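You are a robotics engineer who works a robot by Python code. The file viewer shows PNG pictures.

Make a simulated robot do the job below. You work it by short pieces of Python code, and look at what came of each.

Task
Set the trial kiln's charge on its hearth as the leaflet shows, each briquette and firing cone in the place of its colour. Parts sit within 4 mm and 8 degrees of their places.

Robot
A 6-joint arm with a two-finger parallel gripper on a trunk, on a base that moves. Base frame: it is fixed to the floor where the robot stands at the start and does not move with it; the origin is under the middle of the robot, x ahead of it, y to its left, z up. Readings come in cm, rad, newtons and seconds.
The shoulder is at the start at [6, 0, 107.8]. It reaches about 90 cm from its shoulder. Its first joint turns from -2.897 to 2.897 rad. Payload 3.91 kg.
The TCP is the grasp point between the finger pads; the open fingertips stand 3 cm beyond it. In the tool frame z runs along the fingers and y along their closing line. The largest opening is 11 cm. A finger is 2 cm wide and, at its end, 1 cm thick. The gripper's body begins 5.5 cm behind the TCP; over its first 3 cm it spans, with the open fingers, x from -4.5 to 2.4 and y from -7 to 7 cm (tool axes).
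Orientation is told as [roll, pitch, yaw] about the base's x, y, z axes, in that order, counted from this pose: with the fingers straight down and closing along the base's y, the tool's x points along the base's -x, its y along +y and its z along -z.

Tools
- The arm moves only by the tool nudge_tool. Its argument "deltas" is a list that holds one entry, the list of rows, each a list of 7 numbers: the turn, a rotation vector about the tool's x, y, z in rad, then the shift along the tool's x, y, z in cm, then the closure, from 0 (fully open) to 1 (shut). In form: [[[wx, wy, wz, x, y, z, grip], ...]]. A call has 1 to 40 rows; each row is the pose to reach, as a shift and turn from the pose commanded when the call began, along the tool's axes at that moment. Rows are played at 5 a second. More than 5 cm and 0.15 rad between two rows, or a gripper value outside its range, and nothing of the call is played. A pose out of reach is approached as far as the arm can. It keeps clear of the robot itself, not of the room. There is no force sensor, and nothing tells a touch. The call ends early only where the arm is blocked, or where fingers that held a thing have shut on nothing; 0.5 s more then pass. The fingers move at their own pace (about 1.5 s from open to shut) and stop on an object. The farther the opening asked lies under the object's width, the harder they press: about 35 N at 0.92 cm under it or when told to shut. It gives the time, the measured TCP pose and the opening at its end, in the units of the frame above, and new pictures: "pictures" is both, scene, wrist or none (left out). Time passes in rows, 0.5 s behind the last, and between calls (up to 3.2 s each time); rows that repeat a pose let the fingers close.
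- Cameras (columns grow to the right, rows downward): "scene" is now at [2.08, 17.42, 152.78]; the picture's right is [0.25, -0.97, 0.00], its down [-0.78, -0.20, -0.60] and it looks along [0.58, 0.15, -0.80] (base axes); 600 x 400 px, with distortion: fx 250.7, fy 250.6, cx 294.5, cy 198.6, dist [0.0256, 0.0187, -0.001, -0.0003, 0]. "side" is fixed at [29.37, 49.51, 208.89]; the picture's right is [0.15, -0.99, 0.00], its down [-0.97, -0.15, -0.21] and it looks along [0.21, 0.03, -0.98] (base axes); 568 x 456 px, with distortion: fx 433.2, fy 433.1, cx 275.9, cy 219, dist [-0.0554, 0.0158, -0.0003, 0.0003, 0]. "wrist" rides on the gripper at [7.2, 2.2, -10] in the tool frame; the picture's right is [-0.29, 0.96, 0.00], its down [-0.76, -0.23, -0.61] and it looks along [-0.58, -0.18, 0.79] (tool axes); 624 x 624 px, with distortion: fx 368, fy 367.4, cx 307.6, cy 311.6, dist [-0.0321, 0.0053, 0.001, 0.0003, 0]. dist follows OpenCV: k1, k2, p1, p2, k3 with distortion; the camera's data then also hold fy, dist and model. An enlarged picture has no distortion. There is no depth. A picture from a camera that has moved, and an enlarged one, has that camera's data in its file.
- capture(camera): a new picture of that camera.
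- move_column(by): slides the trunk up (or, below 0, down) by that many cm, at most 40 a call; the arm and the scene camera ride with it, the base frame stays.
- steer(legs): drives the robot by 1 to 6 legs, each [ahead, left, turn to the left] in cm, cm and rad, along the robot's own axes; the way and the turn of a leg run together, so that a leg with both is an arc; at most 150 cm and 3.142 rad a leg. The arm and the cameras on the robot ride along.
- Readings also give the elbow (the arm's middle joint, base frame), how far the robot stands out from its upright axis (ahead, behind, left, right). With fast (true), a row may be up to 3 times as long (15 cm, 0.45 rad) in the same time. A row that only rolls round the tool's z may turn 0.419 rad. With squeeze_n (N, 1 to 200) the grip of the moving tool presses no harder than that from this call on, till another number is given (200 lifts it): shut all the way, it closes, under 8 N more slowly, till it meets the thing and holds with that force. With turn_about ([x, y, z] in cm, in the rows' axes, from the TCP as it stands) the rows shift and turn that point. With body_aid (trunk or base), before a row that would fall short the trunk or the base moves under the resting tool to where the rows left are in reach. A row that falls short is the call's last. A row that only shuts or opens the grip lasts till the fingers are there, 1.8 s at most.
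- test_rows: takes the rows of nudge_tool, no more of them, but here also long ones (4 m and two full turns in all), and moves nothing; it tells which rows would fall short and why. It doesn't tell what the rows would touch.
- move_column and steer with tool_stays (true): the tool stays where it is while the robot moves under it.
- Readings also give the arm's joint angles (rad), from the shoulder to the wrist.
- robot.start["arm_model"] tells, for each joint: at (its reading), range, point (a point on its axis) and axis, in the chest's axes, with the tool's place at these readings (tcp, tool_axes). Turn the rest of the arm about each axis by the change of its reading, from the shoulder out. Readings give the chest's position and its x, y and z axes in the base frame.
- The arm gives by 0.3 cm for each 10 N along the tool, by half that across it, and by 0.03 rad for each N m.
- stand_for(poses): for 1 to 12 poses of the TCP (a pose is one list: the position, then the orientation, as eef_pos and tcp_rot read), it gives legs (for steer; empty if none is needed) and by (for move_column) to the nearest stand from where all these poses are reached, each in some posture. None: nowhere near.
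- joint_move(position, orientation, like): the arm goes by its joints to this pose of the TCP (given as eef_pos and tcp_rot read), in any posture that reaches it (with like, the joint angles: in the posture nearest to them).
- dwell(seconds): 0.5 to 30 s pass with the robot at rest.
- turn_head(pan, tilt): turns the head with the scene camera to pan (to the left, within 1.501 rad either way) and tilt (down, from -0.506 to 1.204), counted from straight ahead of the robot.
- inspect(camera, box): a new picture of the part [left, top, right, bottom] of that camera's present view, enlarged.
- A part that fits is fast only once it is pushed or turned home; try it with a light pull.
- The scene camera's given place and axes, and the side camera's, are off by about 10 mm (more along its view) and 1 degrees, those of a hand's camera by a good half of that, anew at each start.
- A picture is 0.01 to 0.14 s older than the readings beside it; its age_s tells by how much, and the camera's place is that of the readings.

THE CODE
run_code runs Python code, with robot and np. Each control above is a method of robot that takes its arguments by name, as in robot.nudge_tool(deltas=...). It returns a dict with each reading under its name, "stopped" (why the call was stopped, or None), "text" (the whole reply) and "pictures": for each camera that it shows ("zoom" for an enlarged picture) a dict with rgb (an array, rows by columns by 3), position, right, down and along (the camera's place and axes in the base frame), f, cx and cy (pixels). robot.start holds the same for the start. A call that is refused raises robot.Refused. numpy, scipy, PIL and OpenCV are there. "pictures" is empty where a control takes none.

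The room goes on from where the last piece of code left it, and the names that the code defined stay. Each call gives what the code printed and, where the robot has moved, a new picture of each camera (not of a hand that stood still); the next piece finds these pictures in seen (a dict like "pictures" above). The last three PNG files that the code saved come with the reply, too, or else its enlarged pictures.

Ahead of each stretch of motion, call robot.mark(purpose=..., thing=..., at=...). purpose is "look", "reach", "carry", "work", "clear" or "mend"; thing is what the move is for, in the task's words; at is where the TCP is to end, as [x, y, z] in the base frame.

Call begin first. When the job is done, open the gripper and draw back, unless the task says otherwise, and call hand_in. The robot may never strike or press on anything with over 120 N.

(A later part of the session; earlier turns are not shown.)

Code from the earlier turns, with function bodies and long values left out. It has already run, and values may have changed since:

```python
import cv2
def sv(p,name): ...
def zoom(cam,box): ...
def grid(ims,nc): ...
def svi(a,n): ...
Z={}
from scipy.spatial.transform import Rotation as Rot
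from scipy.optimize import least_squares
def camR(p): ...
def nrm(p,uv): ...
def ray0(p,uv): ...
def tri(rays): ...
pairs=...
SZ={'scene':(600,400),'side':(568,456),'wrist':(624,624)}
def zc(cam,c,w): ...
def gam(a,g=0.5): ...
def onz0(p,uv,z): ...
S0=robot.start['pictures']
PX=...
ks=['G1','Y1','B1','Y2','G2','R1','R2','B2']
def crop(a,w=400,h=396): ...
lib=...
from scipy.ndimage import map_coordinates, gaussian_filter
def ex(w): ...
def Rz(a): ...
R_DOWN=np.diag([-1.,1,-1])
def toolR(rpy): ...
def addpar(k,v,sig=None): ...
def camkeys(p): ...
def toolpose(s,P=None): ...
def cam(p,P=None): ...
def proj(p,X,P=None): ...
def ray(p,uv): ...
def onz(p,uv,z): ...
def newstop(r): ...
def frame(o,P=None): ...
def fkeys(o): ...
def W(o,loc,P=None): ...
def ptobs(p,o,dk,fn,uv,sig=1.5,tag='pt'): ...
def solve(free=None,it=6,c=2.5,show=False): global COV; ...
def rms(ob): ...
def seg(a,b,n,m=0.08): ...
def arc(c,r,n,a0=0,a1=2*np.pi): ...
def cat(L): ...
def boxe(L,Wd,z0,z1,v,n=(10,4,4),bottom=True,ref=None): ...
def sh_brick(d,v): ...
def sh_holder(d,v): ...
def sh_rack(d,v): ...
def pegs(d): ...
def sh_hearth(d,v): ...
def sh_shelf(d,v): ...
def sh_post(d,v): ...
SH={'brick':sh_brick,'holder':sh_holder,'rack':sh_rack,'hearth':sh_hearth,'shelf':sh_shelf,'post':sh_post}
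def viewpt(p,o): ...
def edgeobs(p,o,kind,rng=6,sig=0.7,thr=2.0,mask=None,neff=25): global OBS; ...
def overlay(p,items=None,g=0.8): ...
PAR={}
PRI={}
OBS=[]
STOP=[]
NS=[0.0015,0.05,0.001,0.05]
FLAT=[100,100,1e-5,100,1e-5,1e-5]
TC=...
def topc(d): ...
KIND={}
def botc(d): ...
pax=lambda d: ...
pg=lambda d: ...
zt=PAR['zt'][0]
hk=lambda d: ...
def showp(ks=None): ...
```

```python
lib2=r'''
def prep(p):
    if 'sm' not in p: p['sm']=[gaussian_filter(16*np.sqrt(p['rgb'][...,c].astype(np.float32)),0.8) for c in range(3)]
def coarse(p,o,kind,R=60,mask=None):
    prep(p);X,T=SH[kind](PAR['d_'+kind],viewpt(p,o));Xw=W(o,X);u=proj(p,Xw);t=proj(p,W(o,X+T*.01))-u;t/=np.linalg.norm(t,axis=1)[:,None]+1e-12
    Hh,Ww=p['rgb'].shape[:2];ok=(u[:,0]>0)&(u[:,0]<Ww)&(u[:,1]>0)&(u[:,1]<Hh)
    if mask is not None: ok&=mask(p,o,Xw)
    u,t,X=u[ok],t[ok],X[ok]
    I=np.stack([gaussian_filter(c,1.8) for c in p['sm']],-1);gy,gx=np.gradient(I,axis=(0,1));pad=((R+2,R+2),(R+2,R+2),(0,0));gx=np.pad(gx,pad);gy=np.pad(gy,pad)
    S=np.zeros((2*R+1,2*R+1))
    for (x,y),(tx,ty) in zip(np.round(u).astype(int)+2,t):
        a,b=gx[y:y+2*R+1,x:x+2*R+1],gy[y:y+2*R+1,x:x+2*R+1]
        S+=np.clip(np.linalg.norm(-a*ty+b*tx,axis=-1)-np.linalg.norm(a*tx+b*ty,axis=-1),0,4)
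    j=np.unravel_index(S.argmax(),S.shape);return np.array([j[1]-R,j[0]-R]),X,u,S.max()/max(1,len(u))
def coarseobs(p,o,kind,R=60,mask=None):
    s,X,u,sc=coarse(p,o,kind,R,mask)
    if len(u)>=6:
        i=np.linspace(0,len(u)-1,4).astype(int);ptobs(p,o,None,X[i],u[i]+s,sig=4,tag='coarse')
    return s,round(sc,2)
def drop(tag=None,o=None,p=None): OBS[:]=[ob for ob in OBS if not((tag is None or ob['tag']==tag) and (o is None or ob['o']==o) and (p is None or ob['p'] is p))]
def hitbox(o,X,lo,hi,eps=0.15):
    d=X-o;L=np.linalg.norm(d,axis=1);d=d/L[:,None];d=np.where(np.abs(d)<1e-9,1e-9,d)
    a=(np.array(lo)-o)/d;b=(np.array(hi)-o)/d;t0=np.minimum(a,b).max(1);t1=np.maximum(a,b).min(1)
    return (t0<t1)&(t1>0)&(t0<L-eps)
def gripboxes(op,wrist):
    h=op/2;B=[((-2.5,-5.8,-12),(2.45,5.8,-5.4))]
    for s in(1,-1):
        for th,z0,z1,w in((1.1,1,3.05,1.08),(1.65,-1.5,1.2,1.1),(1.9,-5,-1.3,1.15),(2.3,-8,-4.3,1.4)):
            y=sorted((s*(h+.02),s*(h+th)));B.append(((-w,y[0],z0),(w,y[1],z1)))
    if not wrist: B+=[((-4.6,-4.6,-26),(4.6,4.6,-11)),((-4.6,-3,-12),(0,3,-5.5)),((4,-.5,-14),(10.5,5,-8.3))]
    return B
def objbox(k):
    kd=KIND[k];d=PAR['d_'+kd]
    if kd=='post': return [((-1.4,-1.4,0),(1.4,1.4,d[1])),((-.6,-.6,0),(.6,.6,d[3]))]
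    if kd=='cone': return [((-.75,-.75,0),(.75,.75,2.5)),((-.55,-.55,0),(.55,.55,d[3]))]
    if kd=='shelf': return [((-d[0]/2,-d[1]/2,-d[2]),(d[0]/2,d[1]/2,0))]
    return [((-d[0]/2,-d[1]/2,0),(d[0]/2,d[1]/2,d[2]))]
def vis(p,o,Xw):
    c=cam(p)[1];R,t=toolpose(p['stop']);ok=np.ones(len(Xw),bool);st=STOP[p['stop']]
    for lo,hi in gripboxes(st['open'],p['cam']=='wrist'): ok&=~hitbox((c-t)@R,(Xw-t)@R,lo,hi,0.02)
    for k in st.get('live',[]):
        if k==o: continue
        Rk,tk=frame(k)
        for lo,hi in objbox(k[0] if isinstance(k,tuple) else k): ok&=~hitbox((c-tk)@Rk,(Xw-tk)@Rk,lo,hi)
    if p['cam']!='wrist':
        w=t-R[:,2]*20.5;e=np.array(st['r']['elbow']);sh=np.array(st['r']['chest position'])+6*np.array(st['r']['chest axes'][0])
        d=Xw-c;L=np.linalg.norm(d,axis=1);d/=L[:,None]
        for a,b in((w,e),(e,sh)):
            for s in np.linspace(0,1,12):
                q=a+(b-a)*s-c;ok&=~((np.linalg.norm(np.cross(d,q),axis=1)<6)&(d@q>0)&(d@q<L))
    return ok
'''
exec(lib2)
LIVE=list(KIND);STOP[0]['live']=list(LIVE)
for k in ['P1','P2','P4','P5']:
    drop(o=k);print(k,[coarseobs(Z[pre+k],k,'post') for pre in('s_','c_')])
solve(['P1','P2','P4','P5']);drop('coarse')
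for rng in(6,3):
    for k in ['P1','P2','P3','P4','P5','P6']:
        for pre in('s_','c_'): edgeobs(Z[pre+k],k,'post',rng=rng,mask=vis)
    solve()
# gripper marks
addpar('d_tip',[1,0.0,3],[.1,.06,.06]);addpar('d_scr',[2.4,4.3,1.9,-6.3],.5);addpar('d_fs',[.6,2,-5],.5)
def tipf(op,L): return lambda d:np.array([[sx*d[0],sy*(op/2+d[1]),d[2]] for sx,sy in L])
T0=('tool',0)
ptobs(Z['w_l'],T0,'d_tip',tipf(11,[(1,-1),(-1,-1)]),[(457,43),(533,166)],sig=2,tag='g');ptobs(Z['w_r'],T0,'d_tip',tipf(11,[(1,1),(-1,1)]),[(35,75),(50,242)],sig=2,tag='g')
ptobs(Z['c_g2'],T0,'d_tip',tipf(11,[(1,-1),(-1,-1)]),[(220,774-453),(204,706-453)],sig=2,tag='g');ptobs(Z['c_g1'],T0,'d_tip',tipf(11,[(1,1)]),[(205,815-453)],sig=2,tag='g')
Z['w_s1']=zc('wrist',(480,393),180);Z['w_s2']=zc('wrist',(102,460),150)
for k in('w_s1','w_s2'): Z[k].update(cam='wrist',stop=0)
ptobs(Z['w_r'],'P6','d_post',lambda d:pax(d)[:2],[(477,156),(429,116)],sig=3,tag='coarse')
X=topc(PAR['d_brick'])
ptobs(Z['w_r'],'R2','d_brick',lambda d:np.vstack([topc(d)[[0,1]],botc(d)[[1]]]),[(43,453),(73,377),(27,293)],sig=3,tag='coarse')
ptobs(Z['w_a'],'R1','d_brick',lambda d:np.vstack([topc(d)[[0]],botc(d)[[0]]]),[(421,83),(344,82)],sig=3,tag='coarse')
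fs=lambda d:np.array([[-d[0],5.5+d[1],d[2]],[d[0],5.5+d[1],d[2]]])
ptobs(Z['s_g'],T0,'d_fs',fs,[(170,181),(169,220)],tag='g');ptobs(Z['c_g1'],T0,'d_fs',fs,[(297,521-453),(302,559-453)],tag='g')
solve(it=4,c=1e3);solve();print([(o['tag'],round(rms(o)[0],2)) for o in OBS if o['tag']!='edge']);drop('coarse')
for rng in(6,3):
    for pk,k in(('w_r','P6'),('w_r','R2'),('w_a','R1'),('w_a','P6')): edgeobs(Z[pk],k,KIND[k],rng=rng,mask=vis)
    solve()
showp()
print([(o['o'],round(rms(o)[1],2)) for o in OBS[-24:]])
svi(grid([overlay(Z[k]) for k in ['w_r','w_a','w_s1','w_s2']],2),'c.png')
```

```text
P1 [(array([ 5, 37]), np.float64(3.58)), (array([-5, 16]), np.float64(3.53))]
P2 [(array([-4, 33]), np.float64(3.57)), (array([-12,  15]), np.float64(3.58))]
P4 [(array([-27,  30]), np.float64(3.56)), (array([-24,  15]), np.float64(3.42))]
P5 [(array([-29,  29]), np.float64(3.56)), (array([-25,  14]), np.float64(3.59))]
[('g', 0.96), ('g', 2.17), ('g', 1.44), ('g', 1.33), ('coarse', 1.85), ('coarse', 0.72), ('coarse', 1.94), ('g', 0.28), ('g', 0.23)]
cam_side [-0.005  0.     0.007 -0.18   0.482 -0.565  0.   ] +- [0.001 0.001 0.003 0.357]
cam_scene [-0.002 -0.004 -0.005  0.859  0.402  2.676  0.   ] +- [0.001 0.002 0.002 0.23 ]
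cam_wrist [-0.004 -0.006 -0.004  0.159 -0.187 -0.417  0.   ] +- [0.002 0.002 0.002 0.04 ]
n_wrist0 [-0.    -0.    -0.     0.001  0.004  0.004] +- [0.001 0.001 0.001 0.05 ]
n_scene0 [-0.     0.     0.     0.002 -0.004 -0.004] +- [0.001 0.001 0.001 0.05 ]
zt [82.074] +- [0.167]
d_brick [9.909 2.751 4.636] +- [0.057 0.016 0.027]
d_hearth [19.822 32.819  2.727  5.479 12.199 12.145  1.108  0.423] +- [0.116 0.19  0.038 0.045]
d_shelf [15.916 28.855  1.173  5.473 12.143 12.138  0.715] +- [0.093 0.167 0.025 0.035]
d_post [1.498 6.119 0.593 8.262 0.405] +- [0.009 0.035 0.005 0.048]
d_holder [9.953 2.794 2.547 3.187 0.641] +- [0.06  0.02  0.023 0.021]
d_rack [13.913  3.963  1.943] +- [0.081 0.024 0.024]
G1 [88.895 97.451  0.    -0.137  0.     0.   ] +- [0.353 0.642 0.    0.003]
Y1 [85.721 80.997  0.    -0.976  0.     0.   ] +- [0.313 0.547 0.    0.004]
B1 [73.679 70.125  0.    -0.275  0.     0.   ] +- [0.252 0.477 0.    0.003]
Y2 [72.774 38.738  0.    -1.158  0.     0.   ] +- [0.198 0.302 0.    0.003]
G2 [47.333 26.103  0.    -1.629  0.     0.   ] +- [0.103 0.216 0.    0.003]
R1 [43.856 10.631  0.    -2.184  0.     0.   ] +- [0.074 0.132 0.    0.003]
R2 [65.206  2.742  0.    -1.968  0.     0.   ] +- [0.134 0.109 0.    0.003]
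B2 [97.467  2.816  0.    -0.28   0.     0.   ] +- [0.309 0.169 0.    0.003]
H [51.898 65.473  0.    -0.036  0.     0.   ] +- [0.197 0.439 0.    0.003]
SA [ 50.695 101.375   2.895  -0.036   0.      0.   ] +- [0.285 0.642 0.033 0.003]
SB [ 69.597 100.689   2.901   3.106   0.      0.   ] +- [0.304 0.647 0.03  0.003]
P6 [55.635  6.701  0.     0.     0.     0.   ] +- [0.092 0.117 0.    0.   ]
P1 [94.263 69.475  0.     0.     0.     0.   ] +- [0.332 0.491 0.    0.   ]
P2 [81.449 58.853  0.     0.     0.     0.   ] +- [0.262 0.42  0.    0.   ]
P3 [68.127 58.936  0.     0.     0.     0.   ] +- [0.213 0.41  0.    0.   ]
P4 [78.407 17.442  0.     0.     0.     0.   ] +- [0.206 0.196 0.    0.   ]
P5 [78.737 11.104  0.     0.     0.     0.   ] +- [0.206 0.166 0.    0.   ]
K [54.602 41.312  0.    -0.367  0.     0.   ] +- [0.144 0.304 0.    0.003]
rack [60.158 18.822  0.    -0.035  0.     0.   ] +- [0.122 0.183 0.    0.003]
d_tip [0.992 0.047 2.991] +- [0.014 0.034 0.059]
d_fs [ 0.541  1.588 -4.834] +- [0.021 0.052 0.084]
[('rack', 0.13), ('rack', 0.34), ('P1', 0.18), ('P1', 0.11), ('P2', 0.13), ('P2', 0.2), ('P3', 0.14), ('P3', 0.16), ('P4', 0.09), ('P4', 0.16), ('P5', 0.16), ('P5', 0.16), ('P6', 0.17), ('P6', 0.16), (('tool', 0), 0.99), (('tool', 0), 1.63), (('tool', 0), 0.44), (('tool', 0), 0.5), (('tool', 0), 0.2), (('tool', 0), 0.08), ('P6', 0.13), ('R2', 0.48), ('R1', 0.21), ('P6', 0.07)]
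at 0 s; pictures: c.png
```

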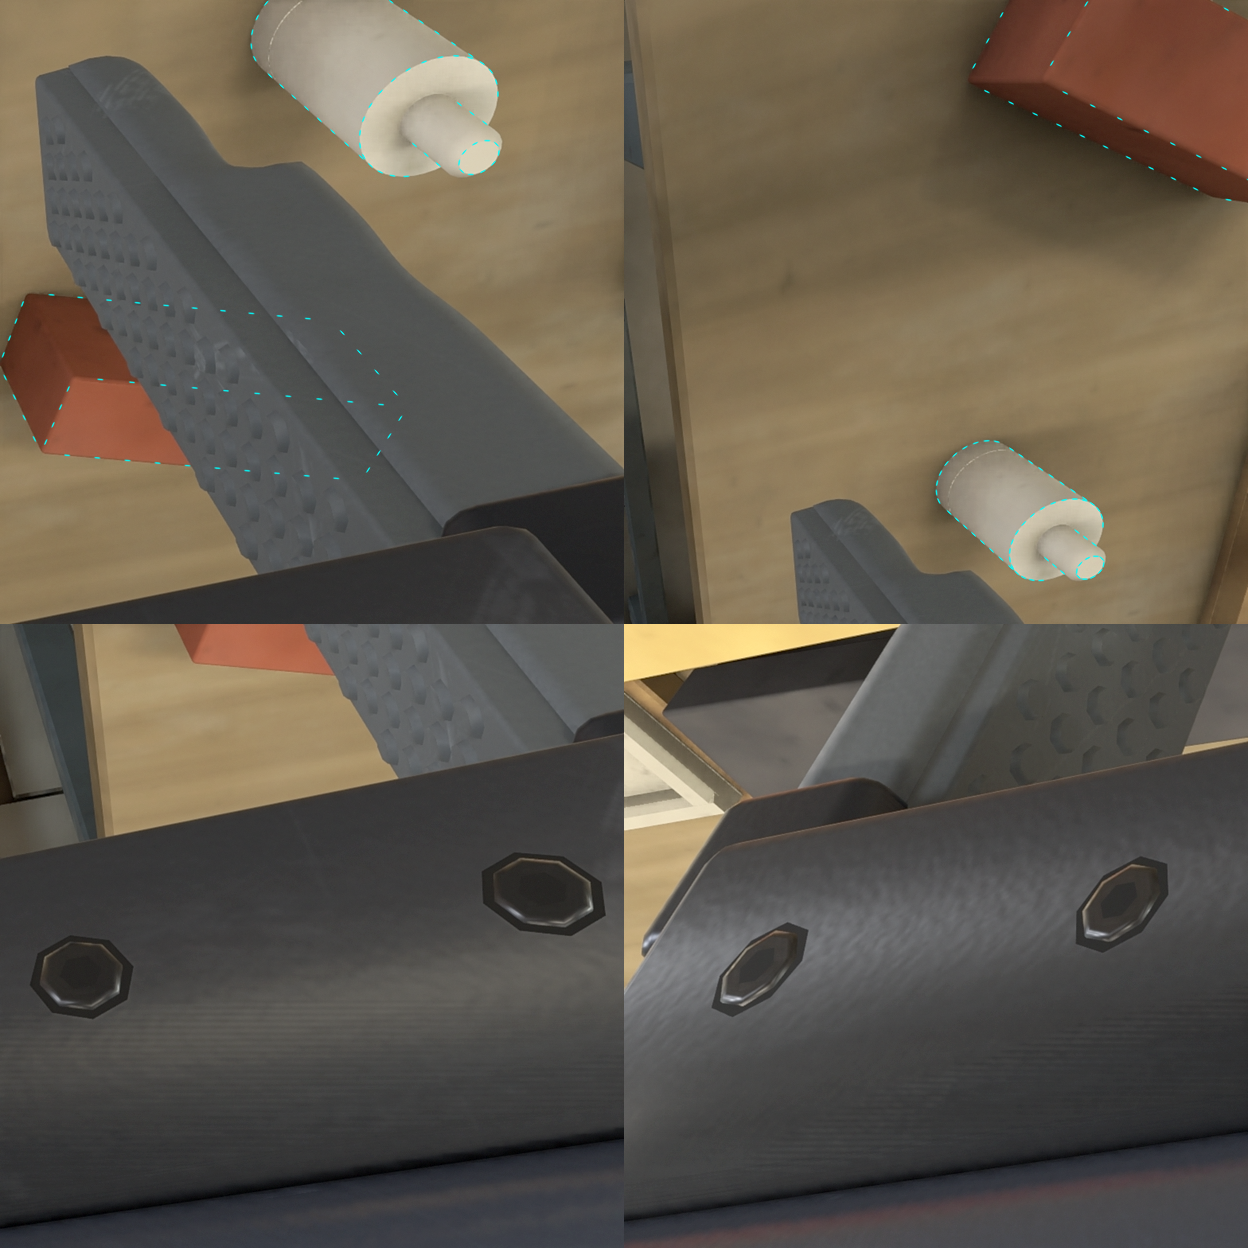

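```python
scr=lambda idx:(lambda d:np.array([[d[0],y,d[3]] for y in (d[1],d[2],-d[2],-d[1])])[idx])
ptobs(Z['w_s1'],T0,'d_scr',scr([0,1]),[(544,893-624),(81,976-624)],sig=3,tag='g');ptobs(Z['w_s2'],T0,'d_scr',scr([2,3]),[(1122-624,903-624),(760-624,969-624)],sig=3,tag='g')
ptobs(Z['c_g1'],T0,'d_scr',scr([0]),[(487,599-453)],tag='g');ptobs(Z['c_g2'],T0,'d_scr',scr([1,3]),[(85,469-453),(495,544-453)],tag='g')
solve(it=3,c=1e3);solve();showp(['cam_side','cam_scene','cam_wrist','zt','d_scr','d_tip','d_brick','d_shelf','H']);print([round(rms(o)[0],2) for o in OBS if o['tag']=='g'])
def shot(cm,X,wcm,s=None):
    s=len(STOP)-1 if s is None else s
    full=STOP[s].setdefault('full',{})
    if cm not in full: full[cm]=robot.capture(camera=cm)['pictures'][cm];full[cm].update(cam=cm,stop=s)
    p=full[cm];R,t,_=cam(p);dep=(np.array(X)-t)@R[:,2]
    if dep<1: return None
    q=(np.array(X)-t)@R
    if abs(q[0]/q[2])>1.4 or abs(q[1]/q[2])>1.1: return None
    u=proj(p,X)[0];Wd,Hh=SZ[cm]
    if not(-10<u[0]<Wd+10 and -10<u[1]<Hh+10): return None
    z=zc(cm,u,float(np.clip(wcm*p['f']/dep,24,Wd)));z.update(cam=cm,stop=s);return z
def ortho(p,o,z,xr,yr,k=60):
    ys=np.arange(yr[1],yr[0],-1/k);xs=np.arange(xr[1],xr[0],-1/k);Y,X=np.meshgrid(ys,xs)
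    u=proj(p,W(o,np.c_[X.ravel(),Y.ravel(),np.full(X.size,z)])).reshape(*X.shape,2).astype(np.float32)
    im=cv2.remap(gam(p['rgb'],.8),u[...,0],u[...,1],cv2.INTER_CUBIC)
    for y in range(int(np.ceil(yr[0])),int(yr[1])+1):
        c=int(round((yr[1]-y)*k));cv2.line(im,(c,0),(c,12),(0,0,255),1);cv2.putText(im,str(y),(c+2,24),0,.4,(0,0,255))
        for x in range(int(np.ceil(xr[0])),int(xr[1])+1): cv2.circle(im,(c,int(round((xr[1]-x)*k))),1,(0,0,255),-1)
    for x in range(int(np.ceil(xr[0])),int(xr[1])+1): cv2.putText(im,str(x),(2,int(round((xr[1]-x)*k))),0,.4,(0,0,255))
    return im
a=shot('side',W('H',[0,-4,2.7]),20);svi(ortho(a,'H',PAR['d_hearth'][2]+.3,(-7,7),(-11,4),70),'a.png')
Z['c_rib']=shot('scene',W('H',[0,-4,2.7]),11);Z['s_rib']=shot('side',W('H',[0,-4,2.7]),11);Z['c_cone']=shot('scene',W('rack',[0,0,4]),17);Z['s_cone']=shot('side',W('rack',[0,0,4]),17)
svi(gam(grid([Z[k]['rgb'] for k in ['c_rib','s_rib','c_cone','s_cone']],2),.75),'b.png')
svi(gam(grid([zc('side',(296,104),30)['rgb'],zc('scene',(279,104),30)['rgb'],zc('side',(384,129),30)['rgb'],zc('scene',(297,116),24)['rgb']],2),.8),'c.png')
```

```text
cam_side [-0.005  0.     0.009 -0.14   0.411 -0.465  0.   ] +- [0.001 0.001 0.002 0.353]
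cam_scene [-0.002 -0.003 -0.004  0.834  0.358  2.747  0.   ] +- [0.001 0.002 0.002 0.228]
cam_wrist [-0.003 -0.006 -0.002  0.162 -0.181 -0.414  0.   ] +- [0.002 0.001 0.001 0.022]
zt [82.105] +- [0.161]
d_scr [ 2.319  4.57   2.505 -6.367] +- [0.032 0.031 0.019 0.082]
d_tip [0.989 0.047 2.992] +- [0.014 0.033 0.059]
d_brick [9.901 2.749 4.632] +- [0.056 0.016 0.027]
d_shelf [15.902 28.83   1.172  5.468 12.132 12.127  0.714] +- [0.091 0.164 0.025 0.035]
H [52.002 65.4    0.    -0.038  0.     0.   ] +- [0.176 0.431 0.    0.002]
[0.94, 2.41, 1.97, 0.73, 0.25, 0.22, 0.87, 0.87, 0.38, 0.38]
at 0 s; pictures: a.png, b.png, c.png
```

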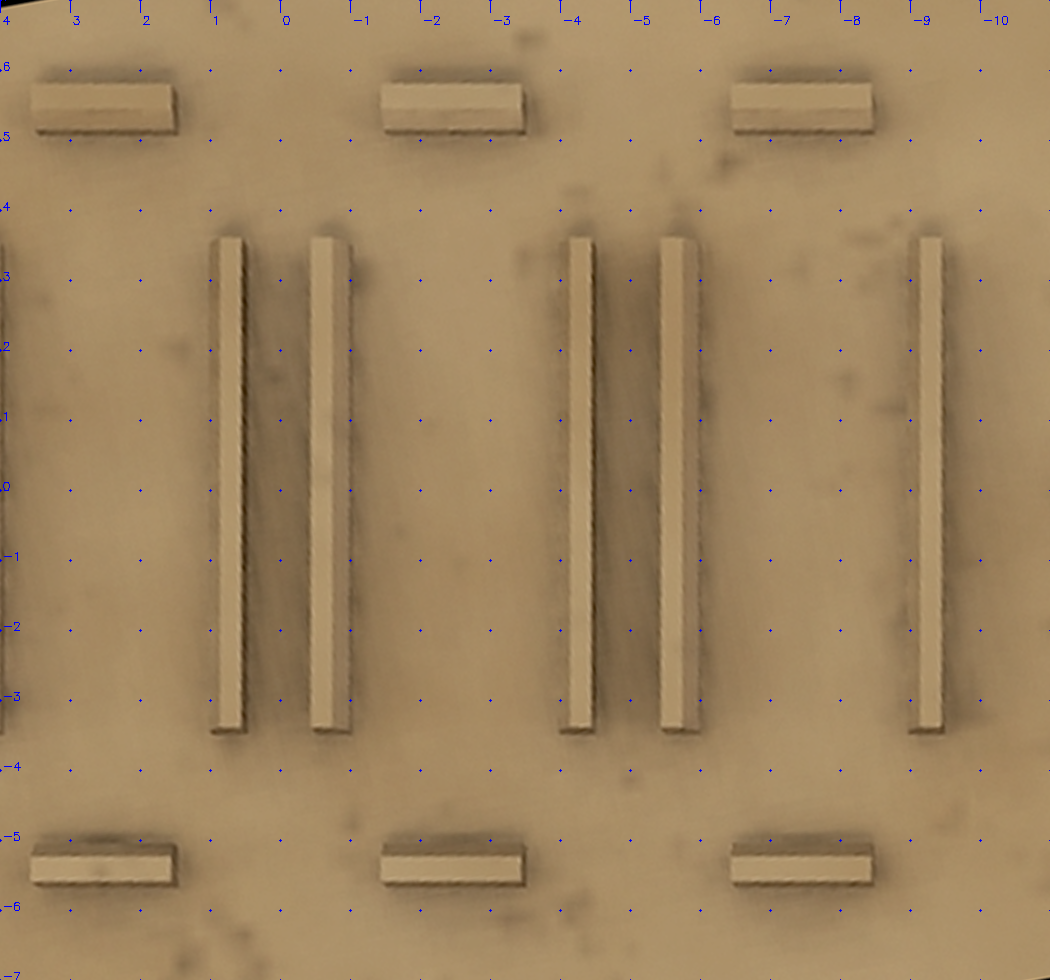

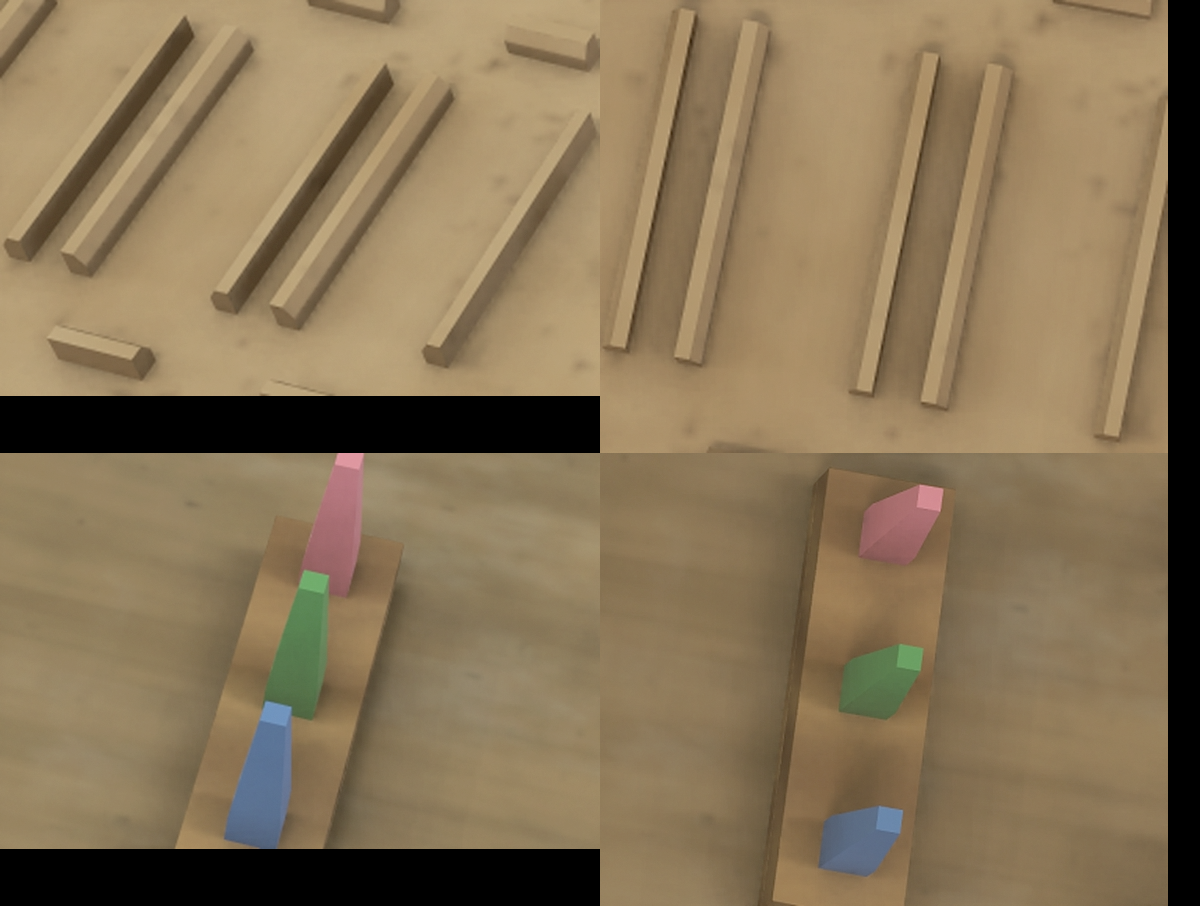

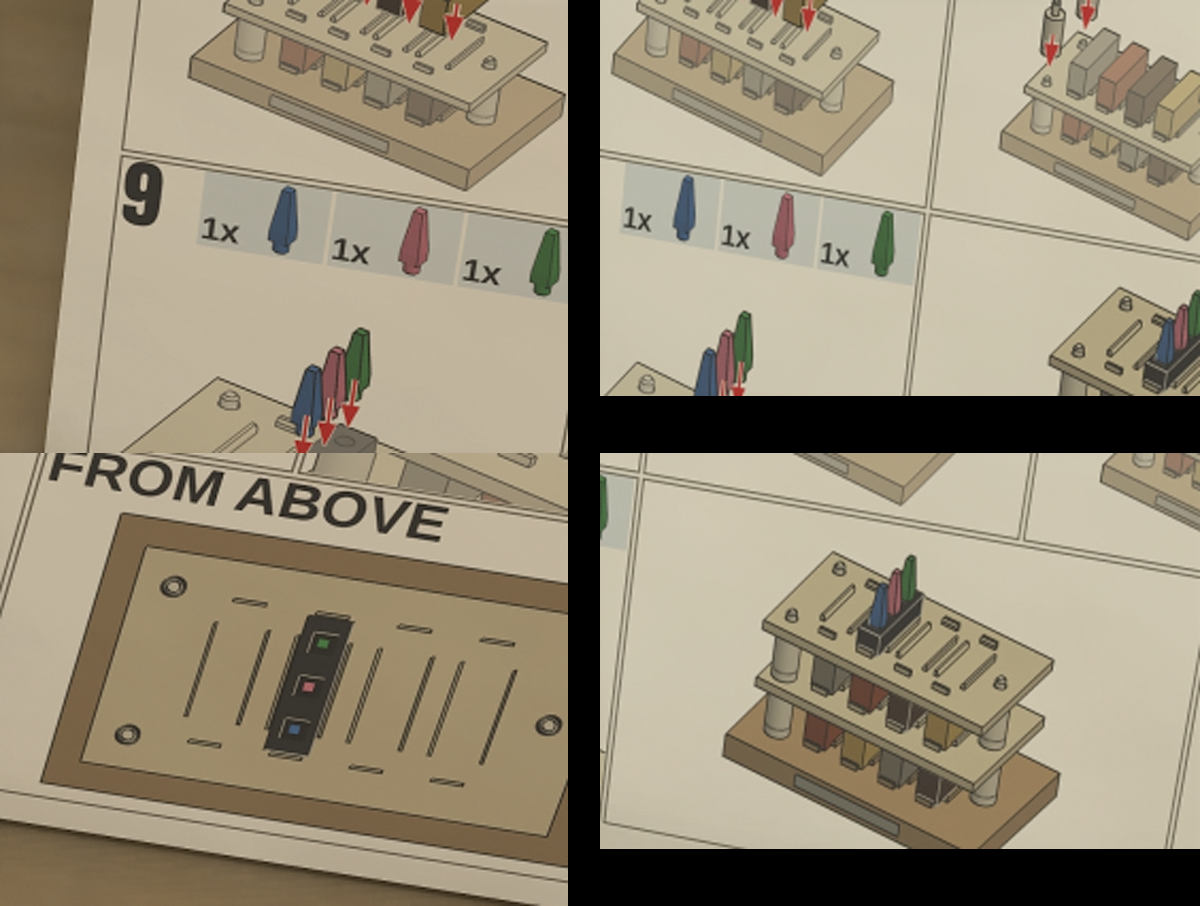

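```python
def T2(a,ua,b,ub): 
    x,e=tri([ray(a,ua),ray(b,ub)]);return x,round(e[0],2)
def loc(o,X): R,t=frame(o);return (np.array(X)-t)@R
for ua,ub in [((219,309),(851-600,395)),((232,313),(872-600,398)),((232,296),(873-600,392)),((387,64),(938-600,54)),((393,82),(940-600,60))]:
    x,e=T2(Z['c_rib'],ua,Z['s_rib'],ub);print('rib',loc('H',x),e)
for n,ua,ub in [('blue top',(277,713-453),(889-600,820-453)),('green top',(314,581-453),(910-600,657-453)),('pink top',(349,459-453),(930-600,498-453)),('blue FL',(224,840-453),(819-600,868-453)),('blue FR',(276,850-453),(868-600,877-453)),('green FR',(314,720-453),(888-600,720-453)),('blue topFL',(261,720-453),(876-600,830-453)),('blue topFR',(287,726-453),(900-600,834-453))]:
    x,e=T2(Z['c_cone'],ua,Z['s_cone'],ub);print(n,loc('rack',x),e)
ps=[shot('scene',[40,0,10],60),shot('side',[42,5,30],60),shot('scene',[18,8,83],30),shot('side',[18,8,83],30),shot('side',[38,12,82],40),shot('side',[40,75,82],40)]
svi(gam(grid([p['rgb'] for p in ps],2),.6),'a.png')
```

```text
rib [-3.489 -4.068  2.926] 0.03
rib [-3.521 -4.47   3.003] 0.02
rib [-3.44  -4.536  3.465] 0.02
rib [ 3.51  -4.49   3.519] 0.01
rib [ 3.505 -4.489  2.955] 0.0
blue top [-4.938 -0.015  6.925] 0.03
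green top [ 0.043 -0.011  6.923] 0.0
pink top [ 4.997 -0.014  6.892] 0.0
blue FL [-5.678  0.712  1.926] 0.02
blue FR [-5.717 -0.763  2.082] 0.01
green FR [-0.719 -0.802  1.993] 0.01
blue topFL [-5.311  0.336  6.942] 0.02
blue topFR [-5.302 -0.374  6.933] 0.02
at 0 s; pictures: a.png
```

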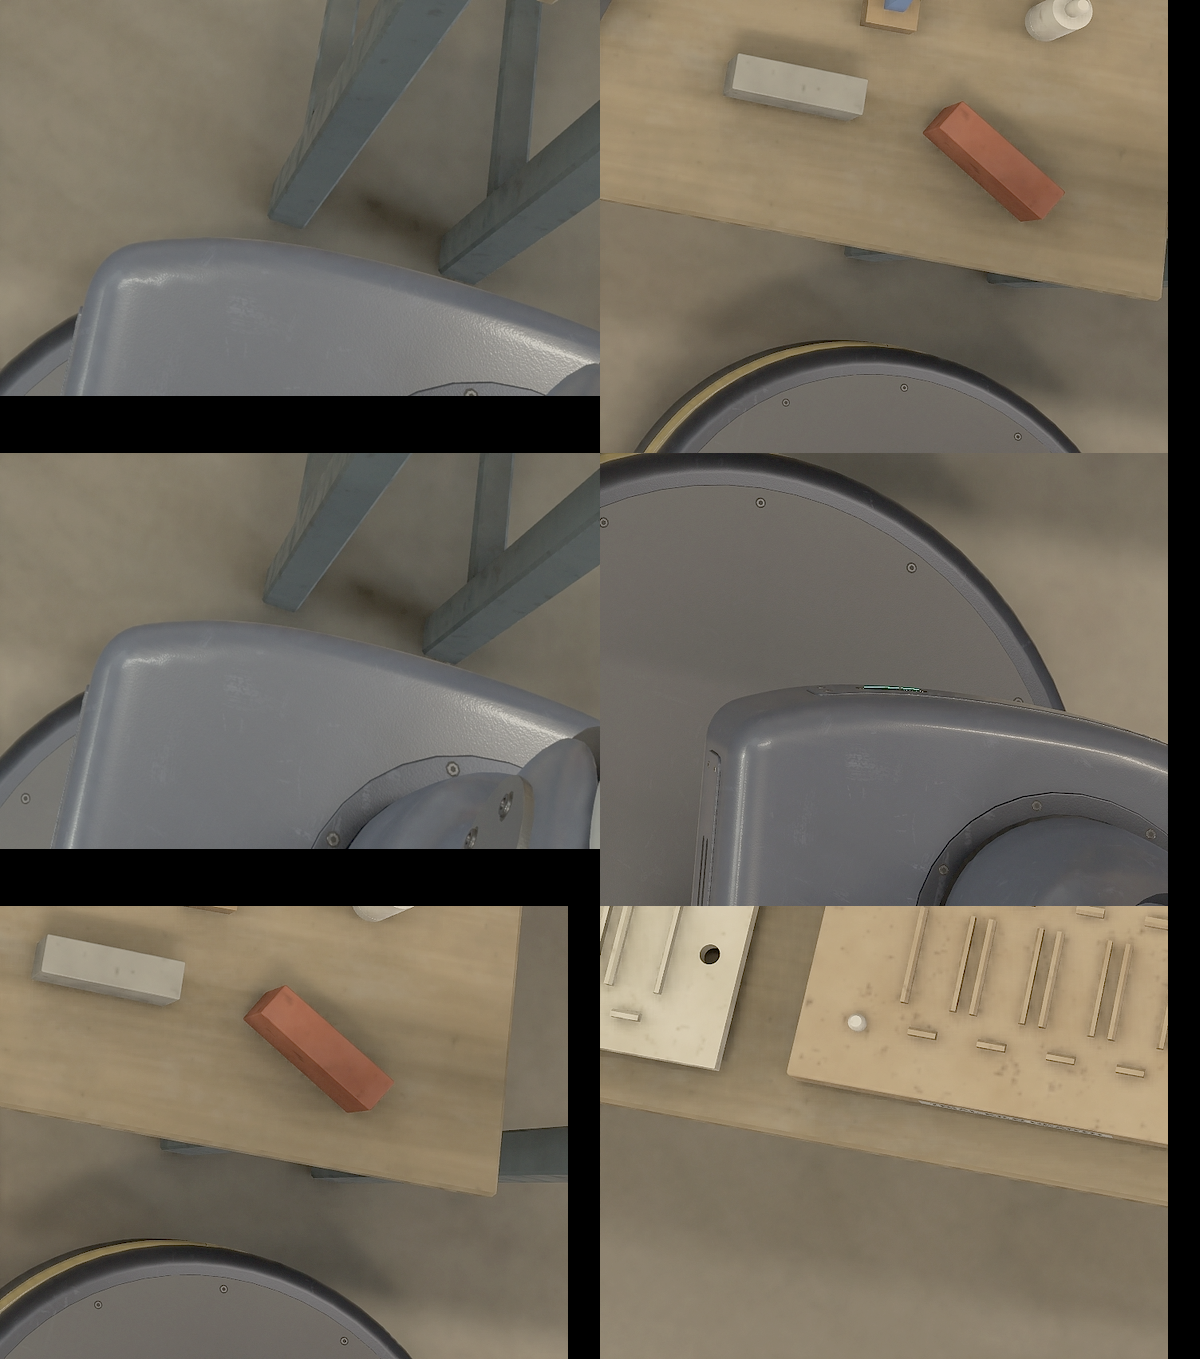

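```python
print('leg',onz(ps[0],(268,218),0),onz(ps[0],(304,229),0),onz(ps[4],(161,1149-906),0))
print('edge',onz(ps[4],(495,1197-906),82),onz(ps[4],(2,1109-906),82),onz(ps[5],(2,1103-906),82),onz(ps[5],(565,1205-906),82))
print('chest smudge',T2(ps[2],(247,695-453),ps[3],(862-600,770-453)))
for z in(70,80,85): print(z,[onz(ps[3],u,z)[:2] for u in[(300,685-453),(460,708-453),(560,741-453)]],onz(ps[2],(420,660-453),z)[:2])
print('upright',onz(Z['s_B2'],(995-568,639-453),82.1),onz(Z['s_B2'],(1053-568,648-453),82.1))
for c in S0: S0[c].update(cam=c,stop=0)
print('leaflet',[T2(S0['side'],a,S0['scene'],b)[0] for a,b in [((279,125),(253,124)),((413,149),(351,143)),((289,31),(259,41)),((446,56),(372,58))]])
lib3=r'''
from scipy.spatial.transform import Slerp
def sh_cone(d,v):
    b,t,_,h=d[:4];E=[];C=[(1,1),(1,-1),(-1,-1),(-1,1)]
    fv=[]
    for i in range(4):
        a,c=np.array(C[i]),np.array(C[(i+1)%4]);n=np.r_[(a+c)/2,0.08];fv.append(n@(v-np.r_[(a+c)/2*.75,0])>0)
        E.append(seg(np.r_[a*t,h],np.r_[c*t,h],3,.25))
        if fv[-1]: E.append(seg(np.r_[a*b,0],np.r_[c*b,0],4,.2))
    for i in range(4):
        a=np.array(C[i])
        if fv[i]!=fv[i-1]: E.append(seg(np.r_[a*b,0],np.r_[a*t,h],9))
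    return cat(E)
SH['cone']=sh_cone
AM=robot.start['arm_model']
def fk(q):
    R=np.eye(3);t=np.zeros(3);pts=[]
    for a,p,ax,qq in zip(AM['at'],AM['point'],AM['axis'],q):
        p=np.array(p);pts.append(R@p+t);Q=ex(np.array(ax)*(qq-a));t=R@(p-Q@p)+t;R=R@Q
    return R@np.array(AM['tool_axes']).T,R@np.array(AM['tcp'])+t,pts
def ik(t,R,chest,q0=None):
    q0=np.array(q0 if q0 is not None else AM['at']);I=[0,1,3,4,5,6]
    def f(x):
        q=np.zeros(7);q[I]=x;Rr,tt,_=fk(q);return np.r_[tt+chest-t,30*Rot.from_matrix(Rr@R.T).as_rotvec()]
    rg=np.array(AM['range'])[I];s=least_squares(f,np.clip(q0[I],rg[:,0]+1e-3,rg[:,1]-1e-3),bounds=(rg[:,0],rg[:,1]));q=np.zeros(7);q[I]=s.x;return q,np.abs(s.fun).max()
def TR(yaw,tilt=0): return Rz(yaw)@ex([0,-tilt,0])@R_DOWN
def G(op): return float(np.clip(1-op/11,0,1))
def rows_of(poses,t0,R0): return [[float(x) for x in np.r_[Rot.from_matrix(R0.T@R).as_rotvec(),R0.T@(t-t0),g]] for t,R,g in poses]
def plan(wps,start,vmax=4.3,wmax=.135,acc=1.5,vend=0.3,blend=3.):
    # wps: (t,R,g[,speed cap on the way to it]); corners are rounded, speed ramps up and down
    P=[start]+[tuple(w[:3]) for w in wps];D=[]
    for (a,b,w) in zip(P[:-1],P[1:],wps):
        rv=Rot.from_matrix(a[1].T@b[1]).as_rotvec();L=max(np.linalg.norm(np.array(b[0])-a[0]),np.linalg.norm(rv)*vmax/wmax,.05);n=max(1,int(np.ceil(L/.1)))
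        for s in np.arange(1,n+1)/n: D.append(np.r_[np.array(a[0])+(np.array(b[0])-a[0])*s,(a[1]@ex(rv*s)).ravel(),a[2]+(b[2]-a[2])*s,w[3] if len(w)>3 else vmax])
    D=np.array([np.r_[start[0],start[1].ravel(),start[2],D[0][-1]]]+D);E=D.copy();N=len(D);m=int(blend/.1);cs=np.vstack([np.zeros(14),np.cumsum(D,0)])
    for i in range(N):
        k=min(m,i,N-1-i);E[i,:12]=(cs[i+k+1,:12]-cs[i-k,:12])/(2*k+1)
    ds=np.maximum(np.maximum(np.linalg.norm(np.diff(E[:,:3],axis=0),axis=1),np.linalg.norm(np.diff(E[:,3:12],axis=0),axis=1)/2**.5*vmax/wmax),1e-4)
    v=E[:,13].copy();v[0]=min(v[0],.5);v[-1]=min(v[-1],vend)
    for i in range(1,N): v[i]=min(v[i],np.sqrt(v[i-1]**2+2*acc*ds[i-1]))
    for i in range(N-2,-1,-1): v[i]=min(v[i],np.sqrt(v[i+1]**2+2*acc*ds[i]))
    T=np.r_[0,np.cumsum(2*ds/(v[1:]+v[:-1]))];n=max(1,int(np.ceil(T[-1])));out=[]
    for tt in np.arange(1,n+1)/n*T[-1]:
        e=np.array([np.interp(tt,T,E[:,j]) for j in range(13)]);U,_,Vt=np.linalg.svd(e[3:12].reshape(3,3));out.append((e[:3],U@Vt,float(np.clip(e[12],0,1))))
    return out
def after(r):
    global LAST
    LAST=r;s=newstop(r);STOP[s]['live']=[k for k in LIVE]+([(HELD[1],s)] if HELD else []);STOP[s]['cmd']=[np.copy(c) for c in CMD]
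    print('stop',s,'t',r['time_s'],'tcp',r['eef_pos'],r['tcp_rot'],'open',r['opening'],'| meas-cmd',STOP[s]['t']-CMD[0],Rot.from_matrix(STOP[s]['R']@CMD[1].T).as_rotvec(),'| q',np.round(r['joint angles'],2),'STOPPED '+r['text'] if r['stopped'] else '')
    if r['stopped']: raise RuntimeError('stopped')
    return s
def play(poses,**kw):
    assert len(poses)<=40,len(poses)
    r=robot.nudge_tool(deltas=[rows_of(poses,CMD[0],CMD[1])],**kw);CMD[:]=[np.array(poses[-1][0]),poses[-1][1],poses[-1][2]];return after(r)
def test(poses): return robot.test_rows(deltas=[rows_of(poses,CMD[0],CMD[1])])['text']
def mark(purpose,thing,at): robot.mark(purpose=purpose,thing=thing,at=[round(float(x),1) for x in at])
UP=np.array([0,0,1.])
'''
exec(lib3)
addpar('d_cone',[.75,.35,1.2,5],.2)
for k,x in(('Cb',-5),('Cg',0),('Cp',5)):
    X=W('rack',[x*.993,0,0]);addpar(k,[X[0],X[1],PAR['d_rack'][2],PAR['rack'][3],0,0],[100,100,.05,100,1e-5,1e-5]);KIND[k]='cone';LIVE.append(k)
STOP[0]['live']=list(LIVE)
for k in('Cb','Cg','Cp'):
    for cm in('side','scene'): edgeobs(shot(cm,W(k,[0,0,2.5]),12),k,'cone',rng=4,mask=vis)
solve();showp(['d_cone','Cb','Cg','Cp']);print([round(rms(o)[1],2) for o in OBS[-6:]])
HELD=None;CMD=[STOP[0]['t'].copy(),STOP[0]['R'].copy(),0.]
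ch=np.array([14.5,28,107.8])
for n,t,R in [('R2',W('R2',[0,0,5.5]),TR(-1.968)),('Y2',W('Y2',[0,0,5.5]),TR(-1.158)),('G2',W('G2',[0,0,5.5]),TR(-1.629)),('G2b',W('G2',[0,0,5.5]),TR(-1.629+np.pi)),('B2',W('B2',[-2,0,5]),TR(-.28,.6)),('B2up',W('B2',[-2,0,14]),TR(-.28,.6)),('B2pl',W('H',[-2,-7.5,7.7]),TR(-.038,.6)),('peg',W('H',[5.5,12.2,9]),TR(0)),('pegup',W('H',[5.5,12.2,18]),TR(0))]: print(n,ik(t,R,ch))
```

```text
leg [39.882  1.856  0.   ] [39.796 -1.988  0.   ] [39.661  1.666  0.   ]
edge [35.474 -3.569 82.   ] [36.62  32.106 82.   ] [39.089 95.54  82.   ] [37.66  54.448 82.   ]
chest smudge (array([14.047, 11.102, 90.744]), np.float64(0.11))
70 [array([16.597,  2.555]), array([16.659, -7.172]), array([ 15.625, -13.28 ])] [22.241 -0.609]
80 [array([17.477,  5.931]), array([17.535, -3.097]), array([16.575, -8.766])] [19.921  1.576]
85 [array([17.918,  7.619]), array([17.973, -1.059]), array([17.05, -6.51])] [18.761  2.669]
upright [101.318  -3.393  82.1  ] [101.261  -5.543  82.1  ]
leaflet [array([85.35 , 57.073, 82.857]), array([83.064, 15.073, 83.806]), array([100.793,  56.703, 108.653]), array([100.256,  14.63 , 107.756])]
d_cone [0.785 0.363 1.2   4.838] +- [0.005 0.003 0.2   0.03 ]
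Cb [55.185 18.77   2.026 -0.03   0.     0.   ] +- [0.099 0.167 0.018 0.009]
Cg [60.13  18.585  2.023 -0.033  0.     0.   ] +- [0.115 0.168 0.019 0.009]
Cp [65.057 18.401  2.038 -0.028  0.     0.   ] +- [0.134 0.17  0.02  0.009]
[0.56, 0.55, 0.56, 0.36, 0.47, 0.42]
R2 (array([ 0.517,  0.93 ,  0.   ,  1.333, -0.001,  0.879,  1.452]), np.float64(1.4210854715202004e-14))
Y2 (array([-0.196,  0.968,  0.   ,  1.252, -0.   ,  0.922,  1.354]), np.float64(2.5291575819947463e-15))
G2 (array([ 0.079,  0.555,  0.   ,  2.185, -0.001,  0.402,  1.551]), np.float64(2.2737367544323206e-13))
G2b (array([ 0.079,  0.555,  0.   ,  2.185, -0.001,  0.402, -1.591]), np.float64(1.2530912902385307e-14))
B2 (array([ 0.327,  1.427,  0.   ,  0.413,  0.041,  0.702, -0.07 ]), np.float64(1.4210854715202004e-14))
B2up (array([ 0.327,  1.299,  0.   ,  0.402,  0.035,  0.842, -0.062]), np.float64(4.851593487688255e-14))
B2pl (array([-1.038,  0.696,  0.   ,  1.936,  1.898, -0.552, -0.958]), np.float64(1.0018652574217413e-12))
peg (array([-0.917,  1.115,  0.   ,  0.822,  0.   ,  1.205,  0.917]), np.float64(1.3372414287005085e-11))
pegup (array([-0.917,  1.007,  0.   ,  0.747,  0.   ,  1.388,  0.917]), np.float64(1.4210854715202004e-14))
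at 0 s; pictures: 111_zoom.png, 112_zoom.png, 113_zoom.png
```

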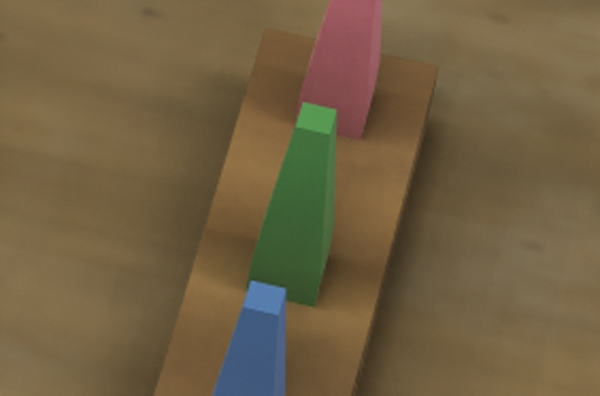

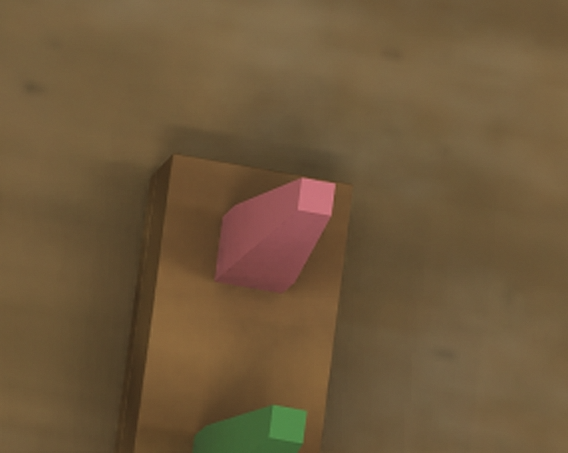

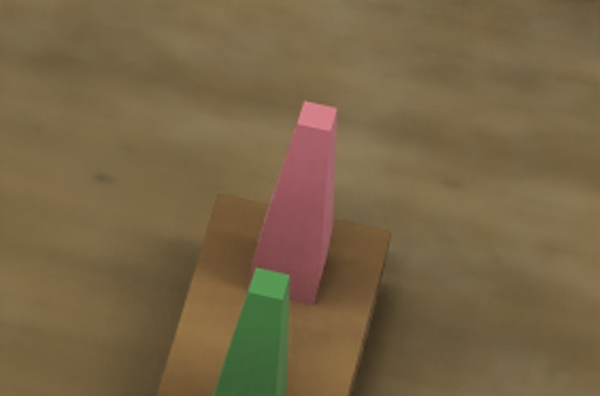

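```python
mark('reach','red briquette',W('R2',[0,0,5.5]))
r=robot.steer(legs=[[14.5,26,0]]);print(r['text'])
CMD[:]=[np.array(r['eef_pos'],float),toolR(r['tcp_rot']),0.];s=after(r)
```

```text
time_s: 2.1
eef_pos: [59.3, 13.73, 107.11]
tcp_rot: [0.001, 0.002, -0.004]
opening: 11.0
joint angles: [0.291, 0.375, 0.0, 1.573, -0.002, 1.196, -0.29]
elbow: [30.56, 22.48, 142.57]
trunk travel left (down, up): [-51.8, 7.2]
robot x, y, heading: [14.43, 25.67, -0.005]
stands out: [49.8, 29.6, 29.6, 29.6]
chest position: [14.41, 25.66, 107.71]
chest axes: [[1.0, -0.0033, -0.0003], [0.0033, 1.0, 0.0002], [0.0003, -0.0002, 1.0]]
head pan, tilt: [0.257, 0.932]
stop 1 t 2.1 tcp [59.3, 13.73, 107.11] [0.001, 0.002, -0.004] open 11.0 | meas-cmd [0. 0. 0.] [0. 0. 0.] | q [ 0.29  0.38  0.    1.57 -0.    1.2  -0.29]
at 2 s; pictures: scene, wrist, side
```

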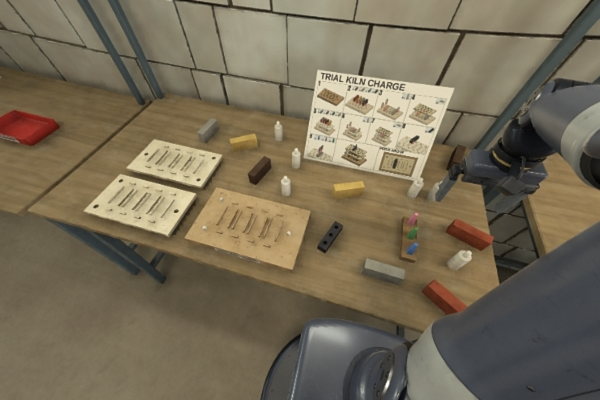

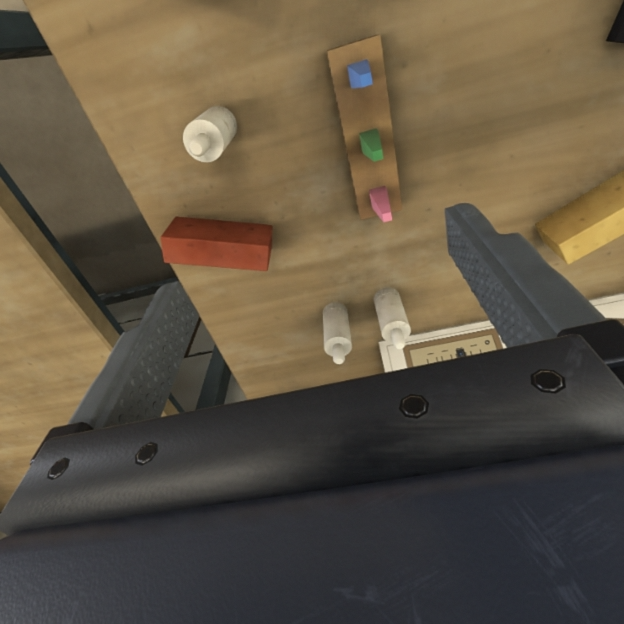

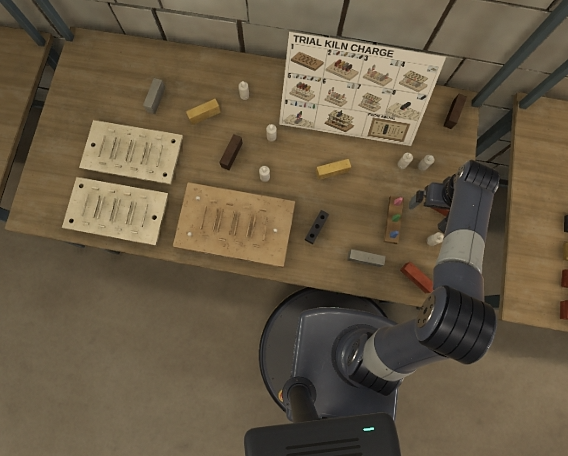

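```python
for s_,p in((0,S0['wrist']),(1,seen['wrist'])):
    R,t=STOP[s_]['R'],STOP[s_]['t'];print((p['position']-t)@R,Rot.from_matrix(R.T@camR(p)).as_rotvec()*1000)
for s_,p in((0,S0['scene']),(1,seen['scene'])):
    R,t=np.array(STOP[s_]['r']['chest axes']).T,np.array(STOP[s_]['r']['chest position']);print((p['position']-t)@R,Rot.from_matrix(R.T@camR(p)).as_rotvec()*1000,p['position'],p['right'],p['along'])
NS[:]=[.002,.1,.002,.1]
for s_ in(0,1):
    for c in('wrist','scene'): PRI['n_%s%d'%(c,s_)][1][:]=[.002]*3+[.1]*3
lib4=r'''
WID={'brick':15,'post':13,'hearth':40,'shelf':36,'holder':15,'rack':19,'cone':9}
def kd(o): return KIND[o[0] if isinstance(o,tuple) else o]
def ctr(o): return W(o,[0,0,{'brick':2.3,'post':4,'hearth':2.7,'shelf':0,'holder':1.5,'rack':1.5,'cone':2.4}[kd(o)]])
def look(items,R=0,rngs=(8,3),free=None,minvis=.25):
    # items: (camera, part)
    s=len(STOP)-1;L=[]
    for cm,o in items:
        full=STOP[s].setdefault('full',{})
        if cm not in full: full[cm]=robot.capture(camera=cm)['pictures'][cm];full[cm].update(cam=cm,stop=s)
        f=full[cm];k=kd(o);X=W(o,SH[k](PAR['d_'+k],viewpt(f,o))[0]);Rc,tc,_=cam(f);q=(X-tc)@Rc;u=proj(f,X);Wd,Hh=SZ[cm]
        ok=vis(f,o,X)&(q[:,2]>1)&(np.abs(q[:,:2]).max(1)<1.3*q[:,2])&(u[:,0]>0)&(u[:,0]<Wd)&(u[:,1]>0)&(u[:,1]<Hh)
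        if ok.mean()<minvis: continue
        lo,hi=u[ok].min(0),u[ok].max(0);w=float(np.clip(max((hi-lo)[0],(hi-lo)[1]*Wd/Hh)*1.2+14,50,Wd))
        p=zc(cm,(lo+hi)/2,w);p.update(cam=cm,stop=s);L.append((p,o))
    fr=['n_wrist%d'%s,'n_scene%d'%s]+list(free) if free is not None else None
    if R:
        print('coarse',[(o,)+coarseobs(p,o,kd(o),R,vis) for p,o in L]);solve(fr,it=3,c=10);solve(fr);drop('coarse')
    for rng in rngs:
        E=[edgeobs(p,o,kd(o),rng=rng,mask=vis) for p,o in L];solve(fr)
    print('fit',' '.join('%s/%s:%.2f(%d)'%(e['p']['cam'][:2],e['o'] if isinstance(e['o'],str) else e['o'][0],rms(e)[1],rms(e)[2]) for e in E if e))
    for p,o in L: p.pop('sm',None)
    print('tool noise',PAR['n_wrist%d'%s][:3]*1000,PAR['n_wrist%d'%s][3:])
    return [p for p,o in L]
'''
exec(lib4)
L=look([('scene',k) for k in ['H','SA','SB','G1','B1','P1','P3','Y2','K','G2','R2','P6']]+[('wrist',k) for k in['P6','R2','P4','P5','rack']],R=40)
showp(['cam_side','cam_scene','cam_wrist','n_wrist0','n_scene0','n_wrist1','n_scene1','zt','d_tip','d_brick','d_shelf','d_hearth','d_post','H','R2'])
svi(grid([overlay(p) for p in [L[0],L[1],L[-4],L[-1]]],2),'a.png')
```

```text
[ 7.15   2.03  -9.948] [-449.439 -607.509 1790.418]
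[  7.019   2.322 -10.004] [-450.369 -607.734 1787.611]
[ 1.938 17.411 44.994] [-2048.837  1580.37   -522.026] [  2.08  17.42 152.78] [ 0.254 -0.967  0.   ] [ 0.576  0.151 -0.804]
[ 2.009 17.396 45.077] [-2048.879  1580.447  -522.066] [ 16.49  43.04 152.79] [ 0.251 -0.968 -0.   ] [ 0.576  0.149 -0.803]
coarse [('H', array([-1, -4]), np.float64(3.85)), ('SA', array([-2, -4]), np.float64(4.0)), ('SB', array([-2, -4]), np.float64(4.0)), ('G1', array([-4, -3]), np.float64(3.56)), ('B1', array([-4, -6]), np.float64(4.0)), ('P1', array([-7, -5]), np.float64(3.55)), ('P3', array([-7, -6]), np.float64(3.61)), ('Y2', array([-7, -8]), np.float64(3.65)), ('K', array([-6, -8]), np.float64(4.0)), ('G2', array([-7, -9]), np.float64(3.51)), ('R2', array([-8, -5]), np.float64(4.0)), ('P6', array([-12, -11]), np.float64(3.55)), ('P6', array([40, 17]), np.float64(2.88)), ('R2', array([19,  7]), np.float64(3.99)), ('P4', array([28,  7]), np.float64(3.45)), ('P5', array([27,  9]), np.float64(3.61)), ('rack', array([11,  9]), np.float64(3.65))]
fit sc/H:0.18(132) sc/SA:0.08(150) sc/SB:0.09(150) sc/G1:0.56(50) sc/B1:0.36(50) sc/P1:0.17(59) sc/P3:0.10(58) sc/Y2:0.47(50) sc/K:0.15(76) sc/G2:0.36(50) sc/R2:0.32(50) sc/P6:0.12(57) wr/P6:0.24(59) wr/R2:0.38(50) wr/P4:0.14(58) wr/P5:0.13(59) wr/rack:0.39(48)
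tool noise [-0.274  0.202 -1.501] [-0.067 -0.053 -0.011]
cam_side [-0.005 -0.     0.009 -0.262  0.322 -0.709  0.   ] +- [0.    0.001 0.002 0.171]
cam_scene [-0.002 -0.004 -0.004  0.748  0.328  2.631  0.   ] +- [0.001 0.002 0.002 0.158]
cam_wrist [-0.004 -0.006 -0.002  0.163 -0.182 -0.443  0.   ] +- [0.001 0.001 0.001 0.021]
n_wrist0 [-0.001 -0.     0.001  0.067  0.062  0.025] +- [0.001 0.001 0.001 0.077]
n_scene0 [ 0.    -0.     0.     0.035 -0.    -0.014] +- [0.001 0.001 0.001 0.077]
n_wrist1 [-0.     0.    -0.002 -0.067 -0.053 -0.011] +- [0.001 0.001 0.001 0.076]
n_scene1 [-0.     0.     0.    -0.027 -0.013 -0.002] +- [0.001 0.001 0.001 0.077]
zt [82.086] +- [0.122]
d_tip [0.991 0.058 2.994] +- [0.014 0.023 0.059]
d_brick [9.922 2.756 4.637] +- [0.029 0.009 0.014]
d_shelf [15.943 28.912  1.175  5.481 12.166 12.157  0.712] +- [0.049 0.088 0.021 0.021]
d_hearth [19.849 32.876  2.707  5.487 12.216 12.152  1.106  0.423] +- [0.062 0.1   0.033 0.032]
d_post [1.5   6.127 0.597 8.276 0.402] +- [0.004 0.018 0.003 0.025]
H [52.073 65.632  0.    -0.037  0.     0.   ] +- [0.137 0.199 0.    0.002]
R2 [65.309  2.807  0.    -1.969  0.     0.   ] +- [0.085 0.075 0.    0.002]
at 2 s; pictures: a.png
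```

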